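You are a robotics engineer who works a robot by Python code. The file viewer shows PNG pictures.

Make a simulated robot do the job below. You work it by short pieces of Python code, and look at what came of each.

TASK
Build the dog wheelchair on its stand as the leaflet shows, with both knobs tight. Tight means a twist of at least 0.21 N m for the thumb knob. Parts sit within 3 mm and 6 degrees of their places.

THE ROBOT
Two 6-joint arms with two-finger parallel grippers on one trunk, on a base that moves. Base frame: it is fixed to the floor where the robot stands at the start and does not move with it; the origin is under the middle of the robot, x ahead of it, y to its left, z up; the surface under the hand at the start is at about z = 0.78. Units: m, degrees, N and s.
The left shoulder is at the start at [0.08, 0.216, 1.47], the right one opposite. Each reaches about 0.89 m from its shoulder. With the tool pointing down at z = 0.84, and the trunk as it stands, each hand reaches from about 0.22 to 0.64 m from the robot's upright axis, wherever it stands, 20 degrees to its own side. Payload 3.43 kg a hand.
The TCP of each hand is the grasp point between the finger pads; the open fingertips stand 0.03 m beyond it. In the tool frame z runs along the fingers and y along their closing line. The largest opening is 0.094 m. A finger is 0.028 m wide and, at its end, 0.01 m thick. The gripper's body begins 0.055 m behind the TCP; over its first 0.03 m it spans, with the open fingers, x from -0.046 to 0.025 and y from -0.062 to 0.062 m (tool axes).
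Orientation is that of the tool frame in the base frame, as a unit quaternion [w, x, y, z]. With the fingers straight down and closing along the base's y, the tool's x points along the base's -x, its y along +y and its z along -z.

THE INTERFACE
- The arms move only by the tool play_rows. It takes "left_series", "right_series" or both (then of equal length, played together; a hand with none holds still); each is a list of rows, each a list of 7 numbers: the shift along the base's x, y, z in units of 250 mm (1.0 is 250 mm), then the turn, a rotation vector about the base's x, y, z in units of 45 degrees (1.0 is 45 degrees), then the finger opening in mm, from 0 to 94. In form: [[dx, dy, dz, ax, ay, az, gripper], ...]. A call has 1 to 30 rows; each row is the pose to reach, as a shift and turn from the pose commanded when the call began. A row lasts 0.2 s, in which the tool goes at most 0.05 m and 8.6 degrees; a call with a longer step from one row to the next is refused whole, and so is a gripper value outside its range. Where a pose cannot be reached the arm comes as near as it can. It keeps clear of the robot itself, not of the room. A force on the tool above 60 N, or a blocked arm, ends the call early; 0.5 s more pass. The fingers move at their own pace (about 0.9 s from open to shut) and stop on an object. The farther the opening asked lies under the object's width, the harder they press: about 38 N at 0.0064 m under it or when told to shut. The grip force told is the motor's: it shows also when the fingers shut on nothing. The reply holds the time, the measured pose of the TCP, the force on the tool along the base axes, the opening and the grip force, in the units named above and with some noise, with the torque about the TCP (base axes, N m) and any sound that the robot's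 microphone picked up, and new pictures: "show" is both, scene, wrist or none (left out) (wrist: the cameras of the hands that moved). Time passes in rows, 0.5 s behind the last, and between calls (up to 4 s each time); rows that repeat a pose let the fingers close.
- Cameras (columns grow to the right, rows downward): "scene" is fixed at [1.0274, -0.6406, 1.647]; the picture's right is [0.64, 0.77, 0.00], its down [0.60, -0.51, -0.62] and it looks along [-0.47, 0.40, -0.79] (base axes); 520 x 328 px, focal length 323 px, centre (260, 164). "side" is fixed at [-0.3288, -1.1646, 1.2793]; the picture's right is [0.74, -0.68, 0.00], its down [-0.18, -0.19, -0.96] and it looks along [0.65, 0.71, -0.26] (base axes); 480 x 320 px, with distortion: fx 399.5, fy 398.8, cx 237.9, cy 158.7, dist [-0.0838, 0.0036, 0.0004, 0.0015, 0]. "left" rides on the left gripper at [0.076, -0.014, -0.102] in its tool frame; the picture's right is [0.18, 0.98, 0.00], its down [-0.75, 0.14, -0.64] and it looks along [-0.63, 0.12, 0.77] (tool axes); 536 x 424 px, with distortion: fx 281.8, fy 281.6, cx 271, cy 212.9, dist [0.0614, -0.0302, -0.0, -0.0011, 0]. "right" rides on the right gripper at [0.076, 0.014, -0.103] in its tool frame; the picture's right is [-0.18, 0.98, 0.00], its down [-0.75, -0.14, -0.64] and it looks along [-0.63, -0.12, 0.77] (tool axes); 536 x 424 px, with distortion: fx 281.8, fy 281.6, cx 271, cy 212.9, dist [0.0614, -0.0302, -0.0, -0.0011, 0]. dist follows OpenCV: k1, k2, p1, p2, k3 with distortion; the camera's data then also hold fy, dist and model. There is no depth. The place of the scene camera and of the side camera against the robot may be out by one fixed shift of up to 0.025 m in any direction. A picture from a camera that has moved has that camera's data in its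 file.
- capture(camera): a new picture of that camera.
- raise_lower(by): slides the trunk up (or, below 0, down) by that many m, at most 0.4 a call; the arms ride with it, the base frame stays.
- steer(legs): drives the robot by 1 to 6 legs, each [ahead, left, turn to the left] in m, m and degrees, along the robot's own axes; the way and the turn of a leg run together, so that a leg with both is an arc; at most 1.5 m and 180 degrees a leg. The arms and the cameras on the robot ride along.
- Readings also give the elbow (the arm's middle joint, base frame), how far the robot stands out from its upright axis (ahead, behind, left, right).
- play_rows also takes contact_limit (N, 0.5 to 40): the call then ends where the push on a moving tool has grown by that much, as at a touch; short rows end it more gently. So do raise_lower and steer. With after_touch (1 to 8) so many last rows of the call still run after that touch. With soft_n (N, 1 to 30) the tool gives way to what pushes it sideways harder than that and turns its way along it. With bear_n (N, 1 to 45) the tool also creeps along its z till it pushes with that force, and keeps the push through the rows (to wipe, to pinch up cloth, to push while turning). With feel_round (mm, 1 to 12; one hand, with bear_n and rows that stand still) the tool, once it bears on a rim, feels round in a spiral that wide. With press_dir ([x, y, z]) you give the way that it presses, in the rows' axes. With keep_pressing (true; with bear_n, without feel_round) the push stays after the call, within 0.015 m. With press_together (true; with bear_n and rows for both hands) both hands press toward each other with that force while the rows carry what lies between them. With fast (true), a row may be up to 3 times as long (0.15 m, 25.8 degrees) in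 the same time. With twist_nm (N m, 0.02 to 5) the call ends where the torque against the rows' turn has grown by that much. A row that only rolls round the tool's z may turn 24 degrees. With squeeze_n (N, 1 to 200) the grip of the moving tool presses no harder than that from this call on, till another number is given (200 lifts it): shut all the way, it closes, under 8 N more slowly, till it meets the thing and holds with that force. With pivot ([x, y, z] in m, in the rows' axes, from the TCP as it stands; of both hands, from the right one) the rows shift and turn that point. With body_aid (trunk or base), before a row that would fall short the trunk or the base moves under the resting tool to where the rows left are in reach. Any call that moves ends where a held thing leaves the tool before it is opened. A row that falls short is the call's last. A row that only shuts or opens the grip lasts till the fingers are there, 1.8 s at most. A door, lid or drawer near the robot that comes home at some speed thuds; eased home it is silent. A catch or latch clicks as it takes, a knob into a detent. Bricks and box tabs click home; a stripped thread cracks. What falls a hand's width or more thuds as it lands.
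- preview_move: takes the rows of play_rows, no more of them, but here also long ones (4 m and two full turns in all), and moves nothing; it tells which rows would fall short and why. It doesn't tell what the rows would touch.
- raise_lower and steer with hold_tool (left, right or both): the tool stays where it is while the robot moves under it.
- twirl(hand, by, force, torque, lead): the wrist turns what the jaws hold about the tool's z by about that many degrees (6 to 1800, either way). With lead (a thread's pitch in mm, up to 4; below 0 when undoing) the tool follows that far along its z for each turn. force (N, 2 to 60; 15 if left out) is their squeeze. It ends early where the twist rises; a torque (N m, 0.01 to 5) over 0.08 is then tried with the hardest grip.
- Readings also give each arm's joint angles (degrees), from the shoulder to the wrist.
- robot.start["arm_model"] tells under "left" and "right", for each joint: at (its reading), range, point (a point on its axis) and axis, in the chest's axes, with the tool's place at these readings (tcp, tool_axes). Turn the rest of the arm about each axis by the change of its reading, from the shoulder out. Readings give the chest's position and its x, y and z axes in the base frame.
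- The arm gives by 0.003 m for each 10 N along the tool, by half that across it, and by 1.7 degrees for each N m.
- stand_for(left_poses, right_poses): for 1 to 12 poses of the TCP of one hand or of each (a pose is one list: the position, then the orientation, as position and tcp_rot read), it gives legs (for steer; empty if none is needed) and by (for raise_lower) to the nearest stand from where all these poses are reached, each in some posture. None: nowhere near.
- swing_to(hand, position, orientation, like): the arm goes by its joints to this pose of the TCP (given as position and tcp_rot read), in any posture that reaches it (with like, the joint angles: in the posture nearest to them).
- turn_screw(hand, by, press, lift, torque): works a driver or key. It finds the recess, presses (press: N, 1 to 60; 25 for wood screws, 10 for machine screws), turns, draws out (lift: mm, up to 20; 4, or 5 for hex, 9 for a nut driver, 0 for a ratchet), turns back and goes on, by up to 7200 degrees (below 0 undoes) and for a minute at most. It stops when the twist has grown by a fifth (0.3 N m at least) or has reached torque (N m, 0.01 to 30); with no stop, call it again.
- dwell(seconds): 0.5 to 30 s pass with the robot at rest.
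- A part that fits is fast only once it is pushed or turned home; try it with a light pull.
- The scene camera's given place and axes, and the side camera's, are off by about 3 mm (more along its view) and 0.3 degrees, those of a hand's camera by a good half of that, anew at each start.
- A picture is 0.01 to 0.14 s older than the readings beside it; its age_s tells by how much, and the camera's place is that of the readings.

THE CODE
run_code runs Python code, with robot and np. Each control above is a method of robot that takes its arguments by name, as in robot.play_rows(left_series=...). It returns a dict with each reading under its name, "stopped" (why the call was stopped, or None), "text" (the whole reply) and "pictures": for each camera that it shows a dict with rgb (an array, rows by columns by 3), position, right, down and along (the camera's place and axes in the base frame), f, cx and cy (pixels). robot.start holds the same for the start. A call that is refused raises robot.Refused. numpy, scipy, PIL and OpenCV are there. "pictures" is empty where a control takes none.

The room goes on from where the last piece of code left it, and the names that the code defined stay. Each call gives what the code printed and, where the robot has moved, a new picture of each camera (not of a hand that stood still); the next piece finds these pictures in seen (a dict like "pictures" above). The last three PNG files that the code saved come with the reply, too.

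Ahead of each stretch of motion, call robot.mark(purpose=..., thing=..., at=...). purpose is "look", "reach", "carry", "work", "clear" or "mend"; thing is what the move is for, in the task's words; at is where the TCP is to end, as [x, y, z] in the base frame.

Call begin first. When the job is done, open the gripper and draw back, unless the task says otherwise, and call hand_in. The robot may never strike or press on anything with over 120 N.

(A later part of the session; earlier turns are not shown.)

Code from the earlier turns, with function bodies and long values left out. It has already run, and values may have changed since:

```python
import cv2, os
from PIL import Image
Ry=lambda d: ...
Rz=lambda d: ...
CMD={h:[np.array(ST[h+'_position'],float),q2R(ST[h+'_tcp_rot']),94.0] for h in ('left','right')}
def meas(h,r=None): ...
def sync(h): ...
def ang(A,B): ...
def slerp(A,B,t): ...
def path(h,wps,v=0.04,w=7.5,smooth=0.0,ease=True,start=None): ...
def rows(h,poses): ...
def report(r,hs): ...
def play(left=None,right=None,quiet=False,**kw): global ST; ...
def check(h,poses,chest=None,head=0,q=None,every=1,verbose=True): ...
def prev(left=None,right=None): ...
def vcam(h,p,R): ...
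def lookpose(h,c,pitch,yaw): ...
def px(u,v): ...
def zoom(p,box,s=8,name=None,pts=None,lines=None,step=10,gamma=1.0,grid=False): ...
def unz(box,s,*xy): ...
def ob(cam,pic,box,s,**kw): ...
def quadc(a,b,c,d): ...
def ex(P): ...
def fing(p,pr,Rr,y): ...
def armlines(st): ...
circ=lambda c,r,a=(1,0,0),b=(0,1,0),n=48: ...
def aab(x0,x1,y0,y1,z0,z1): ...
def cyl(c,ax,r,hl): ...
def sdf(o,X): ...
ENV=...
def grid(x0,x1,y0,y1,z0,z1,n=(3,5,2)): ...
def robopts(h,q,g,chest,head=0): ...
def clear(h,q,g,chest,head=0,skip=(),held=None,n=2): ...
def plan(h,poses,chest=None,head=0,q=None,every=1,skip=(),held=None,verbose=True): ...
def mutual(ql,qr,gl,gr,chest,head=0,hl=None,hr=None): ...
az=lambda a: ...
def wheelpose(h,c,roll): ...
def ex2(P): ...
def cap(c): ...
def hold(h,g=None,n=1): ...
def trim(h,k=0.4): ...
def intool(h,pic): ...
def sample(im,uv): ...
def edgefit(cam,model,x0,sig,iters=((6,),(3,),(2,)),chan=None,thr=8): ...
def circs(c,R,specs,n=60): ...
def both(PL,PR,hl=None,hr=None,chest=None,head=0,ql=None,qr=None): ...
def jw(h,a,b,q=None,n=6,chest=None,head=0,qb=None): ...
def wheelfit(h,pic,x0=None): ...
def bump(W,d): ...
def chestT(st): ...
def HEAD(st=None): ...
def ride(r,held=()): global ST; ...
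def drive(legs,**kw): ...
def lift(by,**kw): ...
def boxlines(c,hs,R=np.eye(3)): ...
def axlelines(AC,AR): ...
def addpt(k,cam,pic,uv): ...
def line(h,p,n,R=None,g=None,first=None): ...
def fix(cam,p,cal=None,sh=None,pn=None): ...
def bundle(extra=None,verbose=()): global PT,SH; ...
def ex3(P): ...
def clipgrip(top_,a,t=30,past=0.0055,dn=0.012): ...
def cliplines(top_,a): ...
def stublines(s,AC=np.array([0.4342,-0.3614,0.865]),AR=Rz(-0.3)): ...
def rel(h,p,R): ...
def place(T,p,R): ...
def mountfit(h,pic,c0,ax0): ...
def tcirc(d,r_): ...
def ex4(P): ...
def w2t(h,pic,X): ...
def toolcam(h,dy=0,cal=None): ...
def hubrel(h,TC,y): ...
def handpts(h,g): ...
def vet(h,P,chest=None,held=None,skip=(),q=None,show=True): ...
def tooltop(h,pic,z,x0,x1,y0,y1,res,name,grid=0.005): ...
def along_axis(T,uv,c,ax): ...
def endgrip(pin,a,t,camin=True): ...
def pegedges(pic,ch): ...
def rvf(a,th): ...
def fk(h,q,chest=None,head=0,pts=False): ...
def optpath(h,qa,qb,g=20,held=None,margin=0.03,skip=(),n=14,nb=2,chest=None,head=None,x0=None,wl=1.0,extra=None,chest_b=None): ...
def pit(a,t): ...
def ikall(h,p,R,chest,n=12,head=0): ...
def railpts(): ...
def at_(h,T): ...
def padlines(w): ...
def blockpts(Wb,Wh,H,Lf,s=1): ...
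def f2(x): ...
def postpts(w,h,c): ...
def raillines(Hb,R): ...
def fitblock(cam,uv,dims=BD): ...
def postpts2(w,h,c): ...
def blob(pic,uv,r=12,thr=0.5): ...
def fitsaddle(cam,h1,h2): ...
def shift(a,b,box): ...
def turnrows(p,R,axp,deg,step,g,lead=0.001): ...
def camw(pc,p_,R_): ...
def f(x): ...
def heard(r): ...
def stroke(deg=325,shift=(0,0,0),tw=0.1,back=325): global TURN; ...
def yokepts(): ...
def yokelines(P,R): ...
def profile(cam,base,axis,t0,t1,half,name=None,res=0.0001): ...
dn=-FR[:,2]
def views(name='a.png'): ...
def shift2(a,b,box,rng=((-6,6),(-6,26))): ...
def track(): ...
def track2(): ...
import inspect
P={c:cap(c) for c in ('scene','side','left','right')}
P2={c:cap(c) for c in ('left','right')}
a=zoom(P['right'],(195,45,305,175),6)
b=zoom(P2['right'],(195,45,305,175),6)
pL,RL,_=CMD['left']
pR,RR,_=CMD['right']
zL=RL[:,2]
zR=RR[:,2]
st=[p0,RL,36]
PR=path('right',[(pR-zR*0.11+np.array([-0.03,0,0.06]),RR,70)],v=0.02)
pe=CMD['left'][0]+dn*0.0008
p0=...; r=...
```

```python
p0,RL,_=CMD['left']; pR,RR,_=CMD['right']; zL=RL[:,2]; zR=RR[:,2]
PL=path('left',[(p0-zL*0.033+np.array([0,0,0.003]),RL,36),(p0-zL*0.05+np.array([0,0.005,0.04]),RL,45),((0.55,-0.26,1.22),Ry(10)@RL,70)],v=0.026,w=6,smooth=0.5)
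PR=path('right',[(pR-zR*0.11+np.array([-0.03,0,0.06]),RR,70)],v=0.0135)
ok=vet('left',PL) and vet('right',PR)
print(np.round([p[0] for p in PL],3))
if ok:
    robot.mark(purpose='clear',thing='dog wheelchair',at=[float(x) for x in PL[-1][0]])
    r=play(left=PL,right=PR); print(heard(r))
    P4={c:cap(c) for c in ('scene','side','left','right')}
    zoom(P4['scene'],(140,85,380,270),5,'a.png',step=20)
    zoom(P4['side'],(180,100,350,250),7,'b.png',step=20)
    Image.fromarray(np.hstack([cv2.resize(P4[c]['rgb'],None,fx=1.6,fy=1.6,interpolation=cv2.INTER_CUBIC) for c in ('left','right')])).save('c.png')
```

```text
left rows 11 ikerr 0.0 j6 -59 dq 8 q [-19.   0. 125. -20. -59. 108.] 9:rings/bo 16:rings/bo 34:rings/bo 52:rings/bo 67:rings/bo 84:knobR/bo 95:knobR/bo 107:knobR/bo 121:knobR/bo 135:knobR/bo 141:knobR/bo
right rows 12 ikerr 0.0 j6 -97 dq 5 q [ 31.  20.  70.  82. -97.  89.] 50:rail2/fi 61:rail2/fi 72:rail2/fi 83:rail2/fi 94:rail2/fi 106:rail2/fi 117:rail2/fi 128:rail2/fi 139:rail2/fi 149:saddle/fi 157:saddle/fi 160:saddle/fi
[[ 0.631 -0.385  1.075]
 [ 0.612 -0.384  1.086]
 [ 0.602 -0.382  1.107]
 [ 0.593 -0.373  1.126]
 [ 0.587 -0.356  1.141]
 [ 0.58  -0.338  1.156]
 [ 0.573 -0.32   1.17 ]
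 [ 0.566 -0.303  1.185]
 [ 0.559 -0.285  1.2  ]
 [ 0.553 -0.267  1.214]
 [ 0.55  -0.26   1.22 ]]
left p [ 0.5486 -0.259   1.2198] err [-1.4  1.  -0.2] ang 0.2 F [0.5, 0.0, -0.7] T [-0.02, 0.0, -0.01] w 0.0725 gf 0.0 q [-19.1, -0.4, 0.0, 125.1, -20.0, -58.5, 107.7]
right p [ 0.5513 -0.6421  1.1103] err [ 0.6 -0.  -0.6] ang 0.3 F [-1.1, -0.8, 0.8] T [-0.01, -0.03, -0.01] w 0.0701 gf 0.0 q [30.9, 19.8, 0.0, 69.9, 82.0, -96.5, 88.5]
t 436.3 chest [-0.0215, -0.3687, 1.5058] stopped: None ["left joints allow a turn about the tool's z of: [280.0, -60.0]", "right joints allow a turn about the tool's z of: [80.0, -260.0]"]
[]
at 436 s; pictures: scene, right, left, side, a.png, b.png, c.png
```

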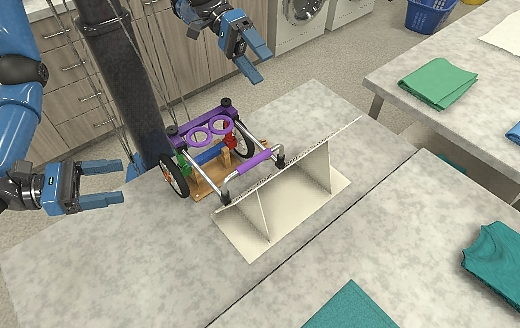

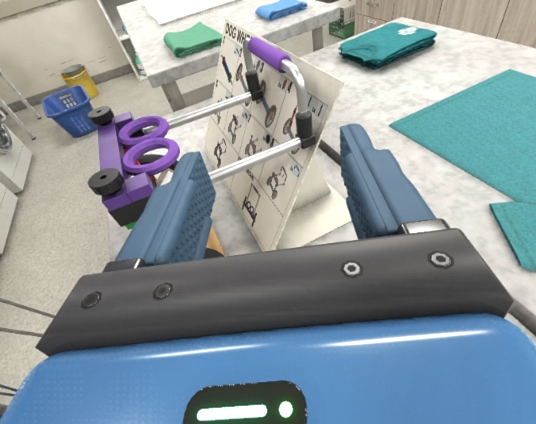

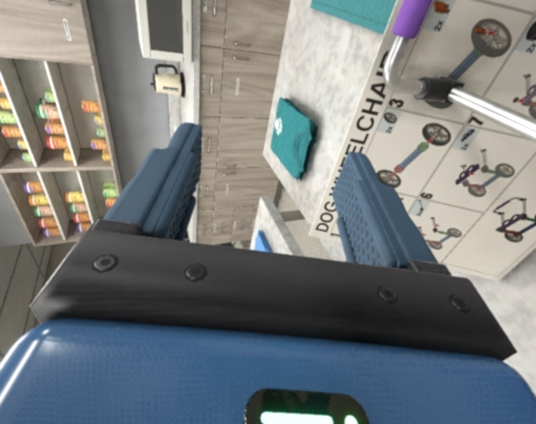

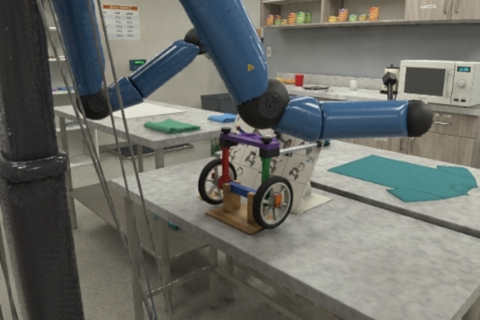

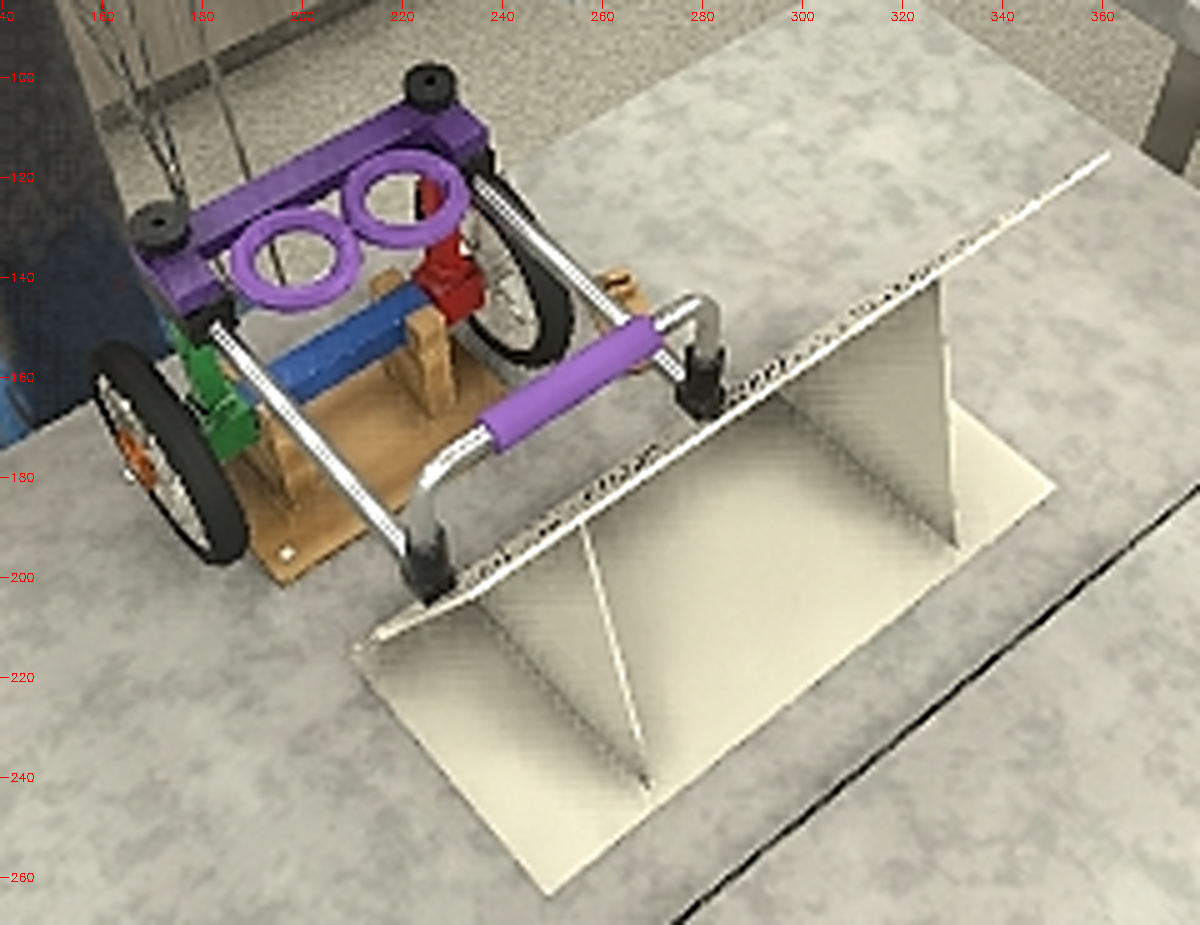

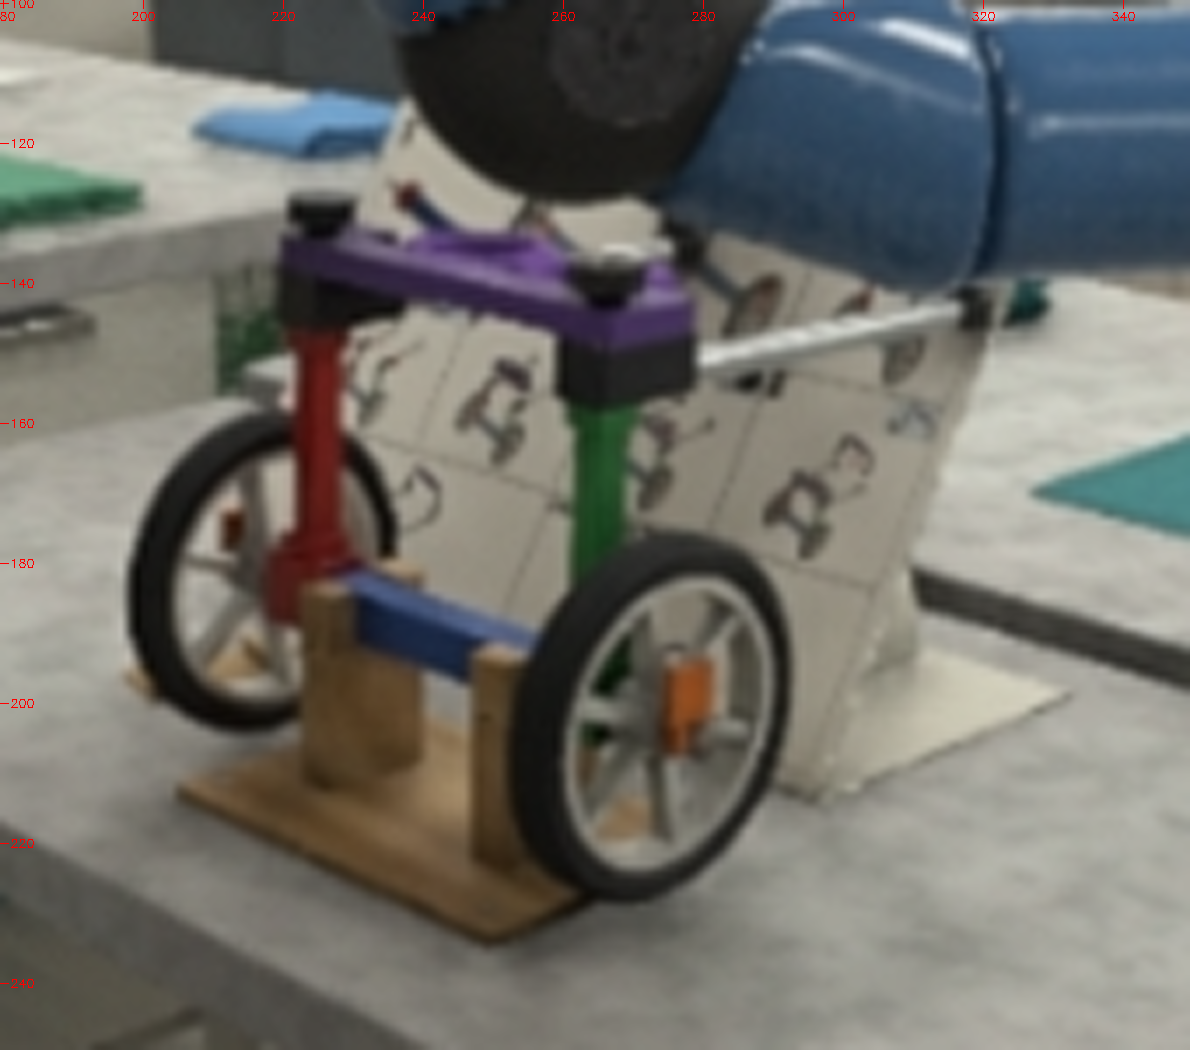

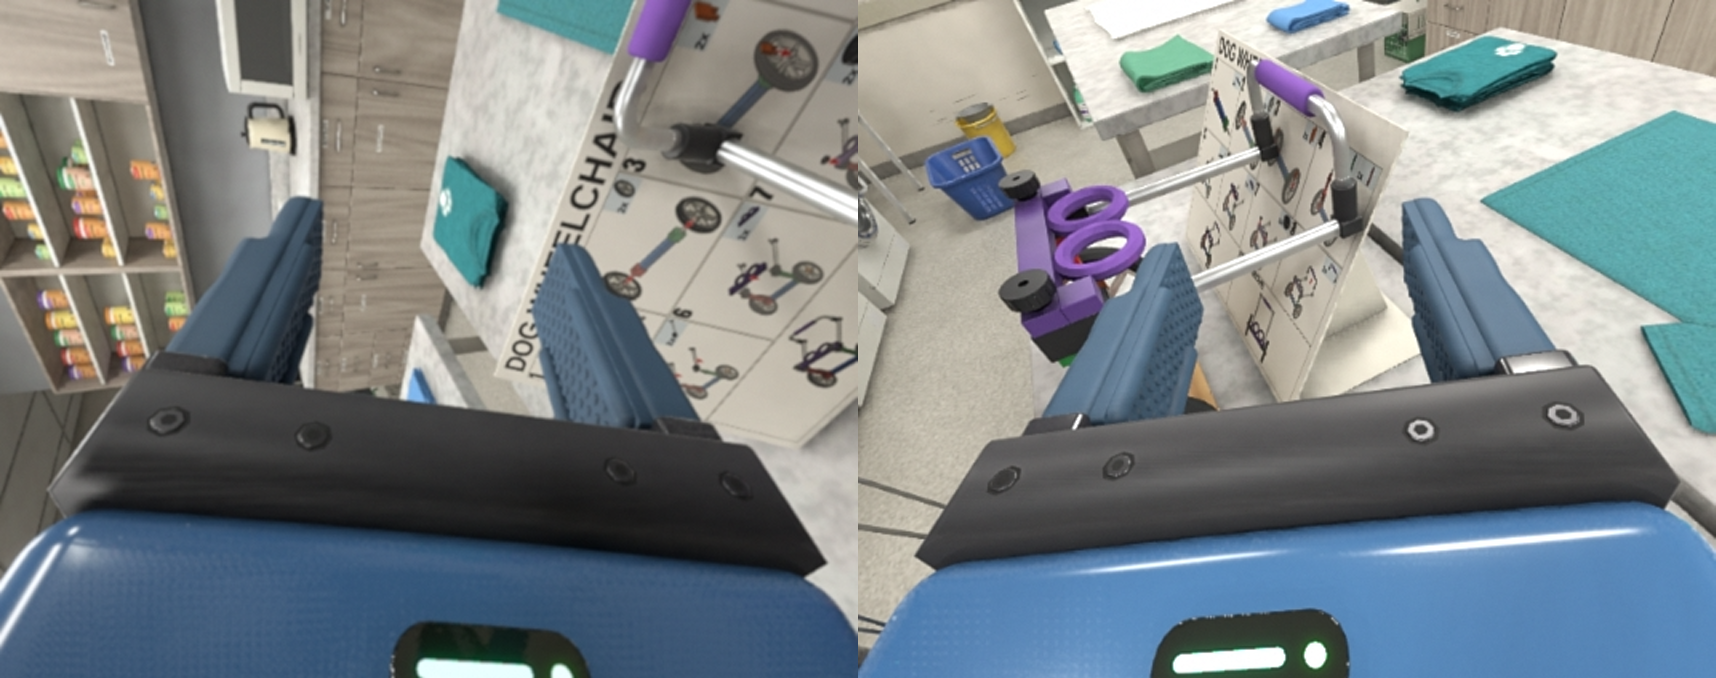

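```python
def avg(c,n=6):
    d=dict(cap(c)); d['rgb']=np.mean([cap(c)['rgb'].astype(float) for _ in range(n)],0).astype(np.uint8); return d
S=avg('side'); C_=avg('scene')
for nm,box in (('wheelR',(250,173,296,230)),('wheelL',(195,157,222,207)),('axle',(229,178,250,198)),('knobR',(218,124,236,150)),('knobG',(257,140,281,160)),('stand',(203,207,255,237))):
    print('side vs before push',nm,shift(P['side'],S,box))
for nm,box in (('wheelR',(155,160,192,200)),('yoke',(218,165,245,207)),('yoke2',(272,140,290,172)),('leaflet',(240,200,355,266))):
    print('scene vs before push',nm,shift(P['scene'],C_,box))
s0=robot.start['pictures']
print('axle vs start: side',shift(s0['side'],S,(231,181,247,195)),'stand',shift(s0['side'],S,(203,207,250,237)))
print('axle vs start: scene',shift(s0['scene'],C_,(197,147,221,162)))
Image.fromarray(np.hstack([zoom(s0['side'],(205,165,290,240),9),zoom(S,(205,165,290,240),9)])).save('a.png')
Image.fromarray(np.hstack([zoom(s0['scene'],(165,120,250,205),9),zoom(C_,(165,120,250,205),9)])).save('b.png')
Image.fromarray(np.vstack([cv2.resize(s0['scene']['rgb'],None,fx=2,fy=2),cv2.resize(C_['rgb'],None,fx=2,fy=2)])).save('c.png')
```

```text
side vs before push wheelR (np.float64(0.0), np.float64(0.0))
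side vs before push wheelL (np.float64(-0.1), np.float64(0.0))
side vs before push axle (np.float64(0.0), np.float64(0.0))
side vs before push knobR (np.float64(0.0), np.float64(0.0))
side vs before push knobG (np.float64(0.1), np.float64(0.2))
side vs before push stand (np.float64(-0.1), np.float64(0.0))
scene vs before push wheelR (np.float64(0.2), np.float64(0.2))
scene vs before push yoke (np.float64(0.2), np.float64(0.2))
scene vs before push yoke2 (np.float64(0.1), np.float64(0.3))
scene vs before push leaflet (np.float64(0.0), np.float64(0.0))
axle vs start: side (np.float64(0.2), np.float64(-0.1)) stand (np.float64(-0.3), np.float64(0.0))
axle vs start: scene (np.float64(-0.1), np.float64(0.0))
at 436 s; pictures: a.png, b.png, c.png
```

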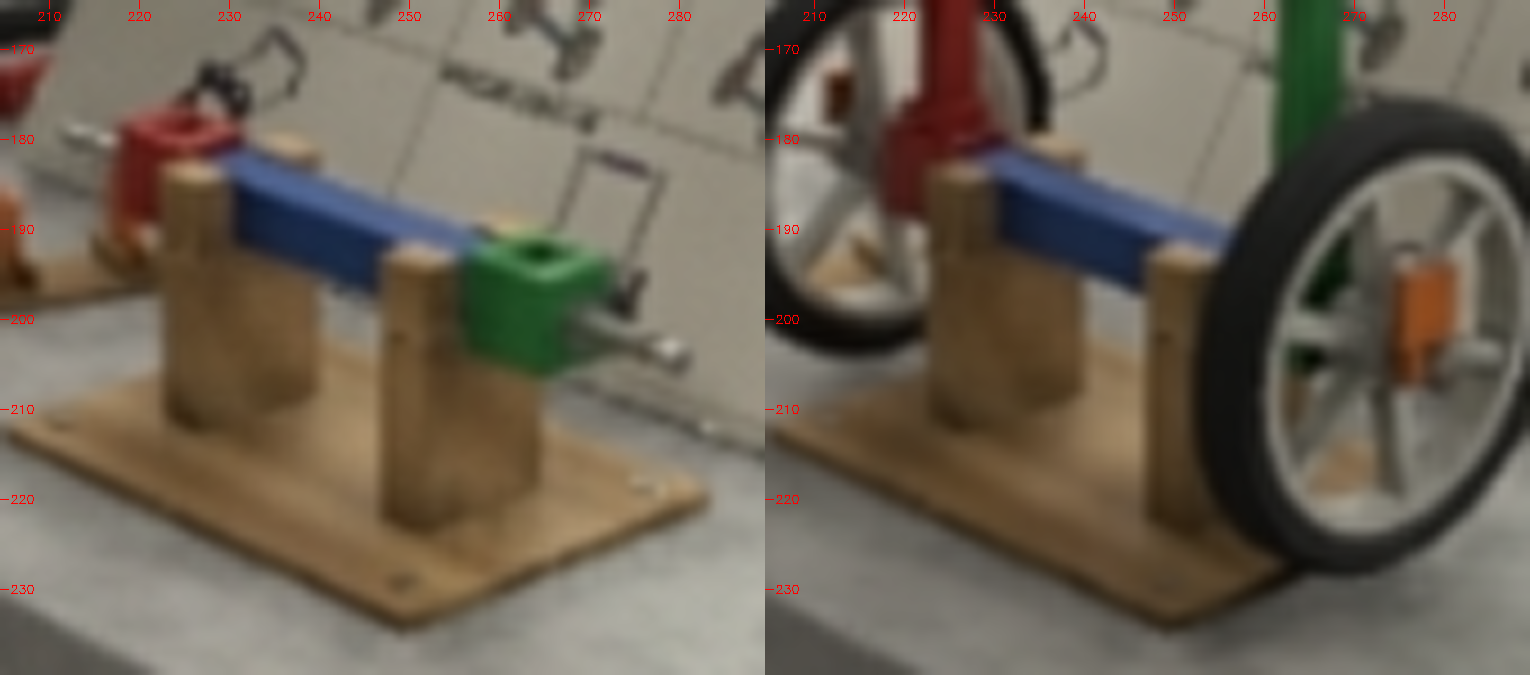

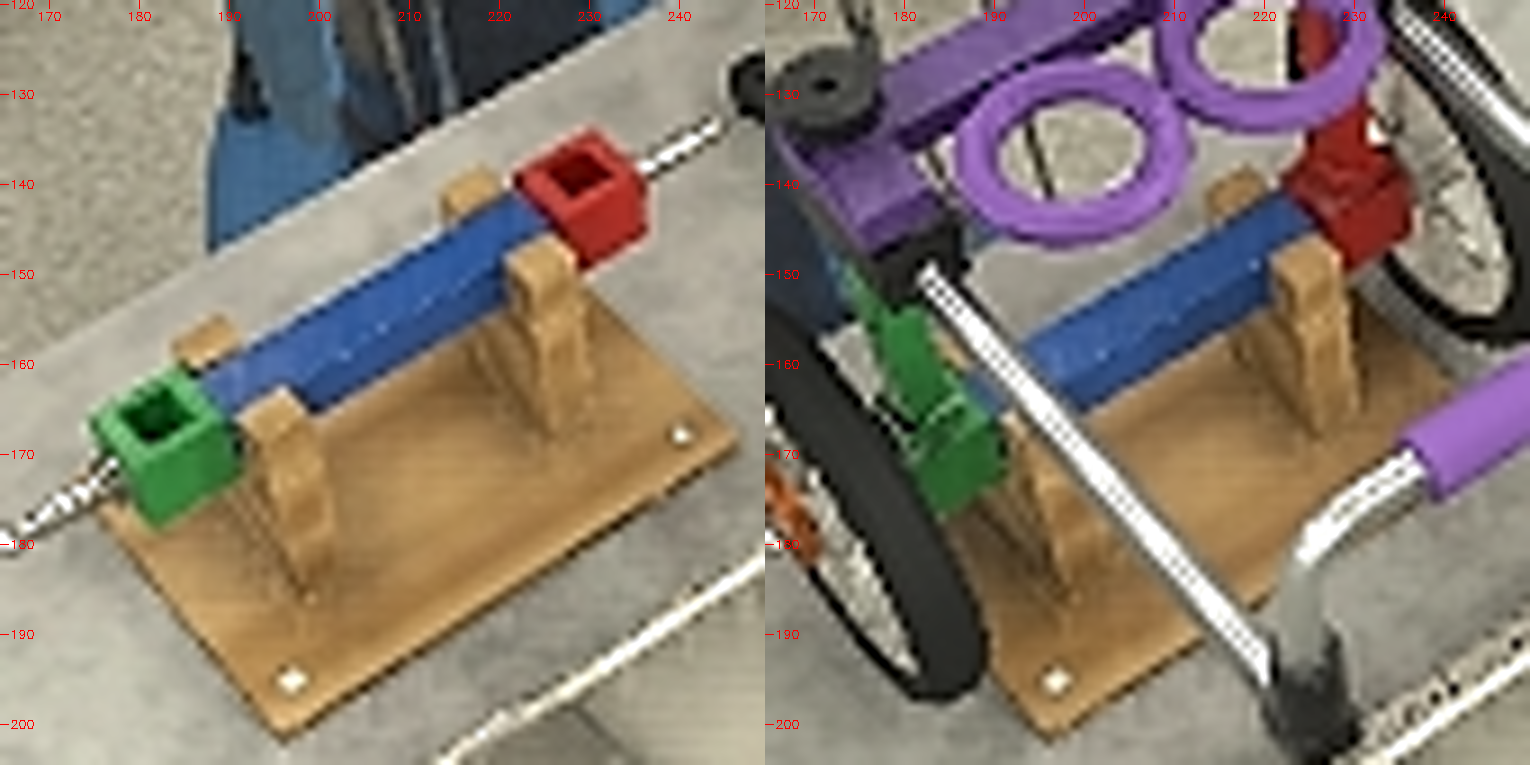

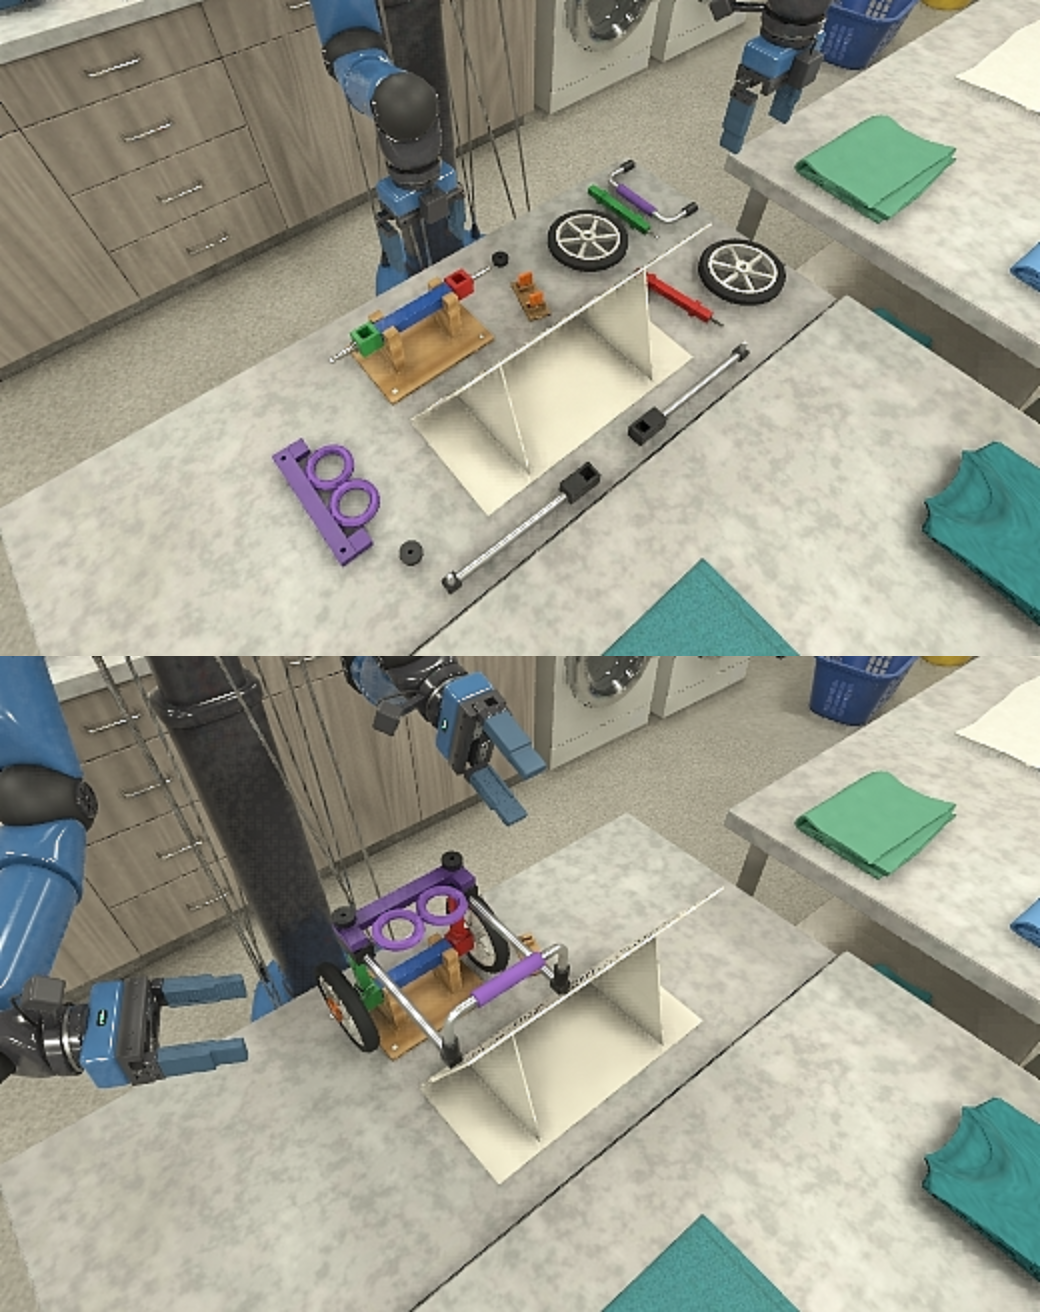

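Request:
hand_in()

```text
Handed in.
```

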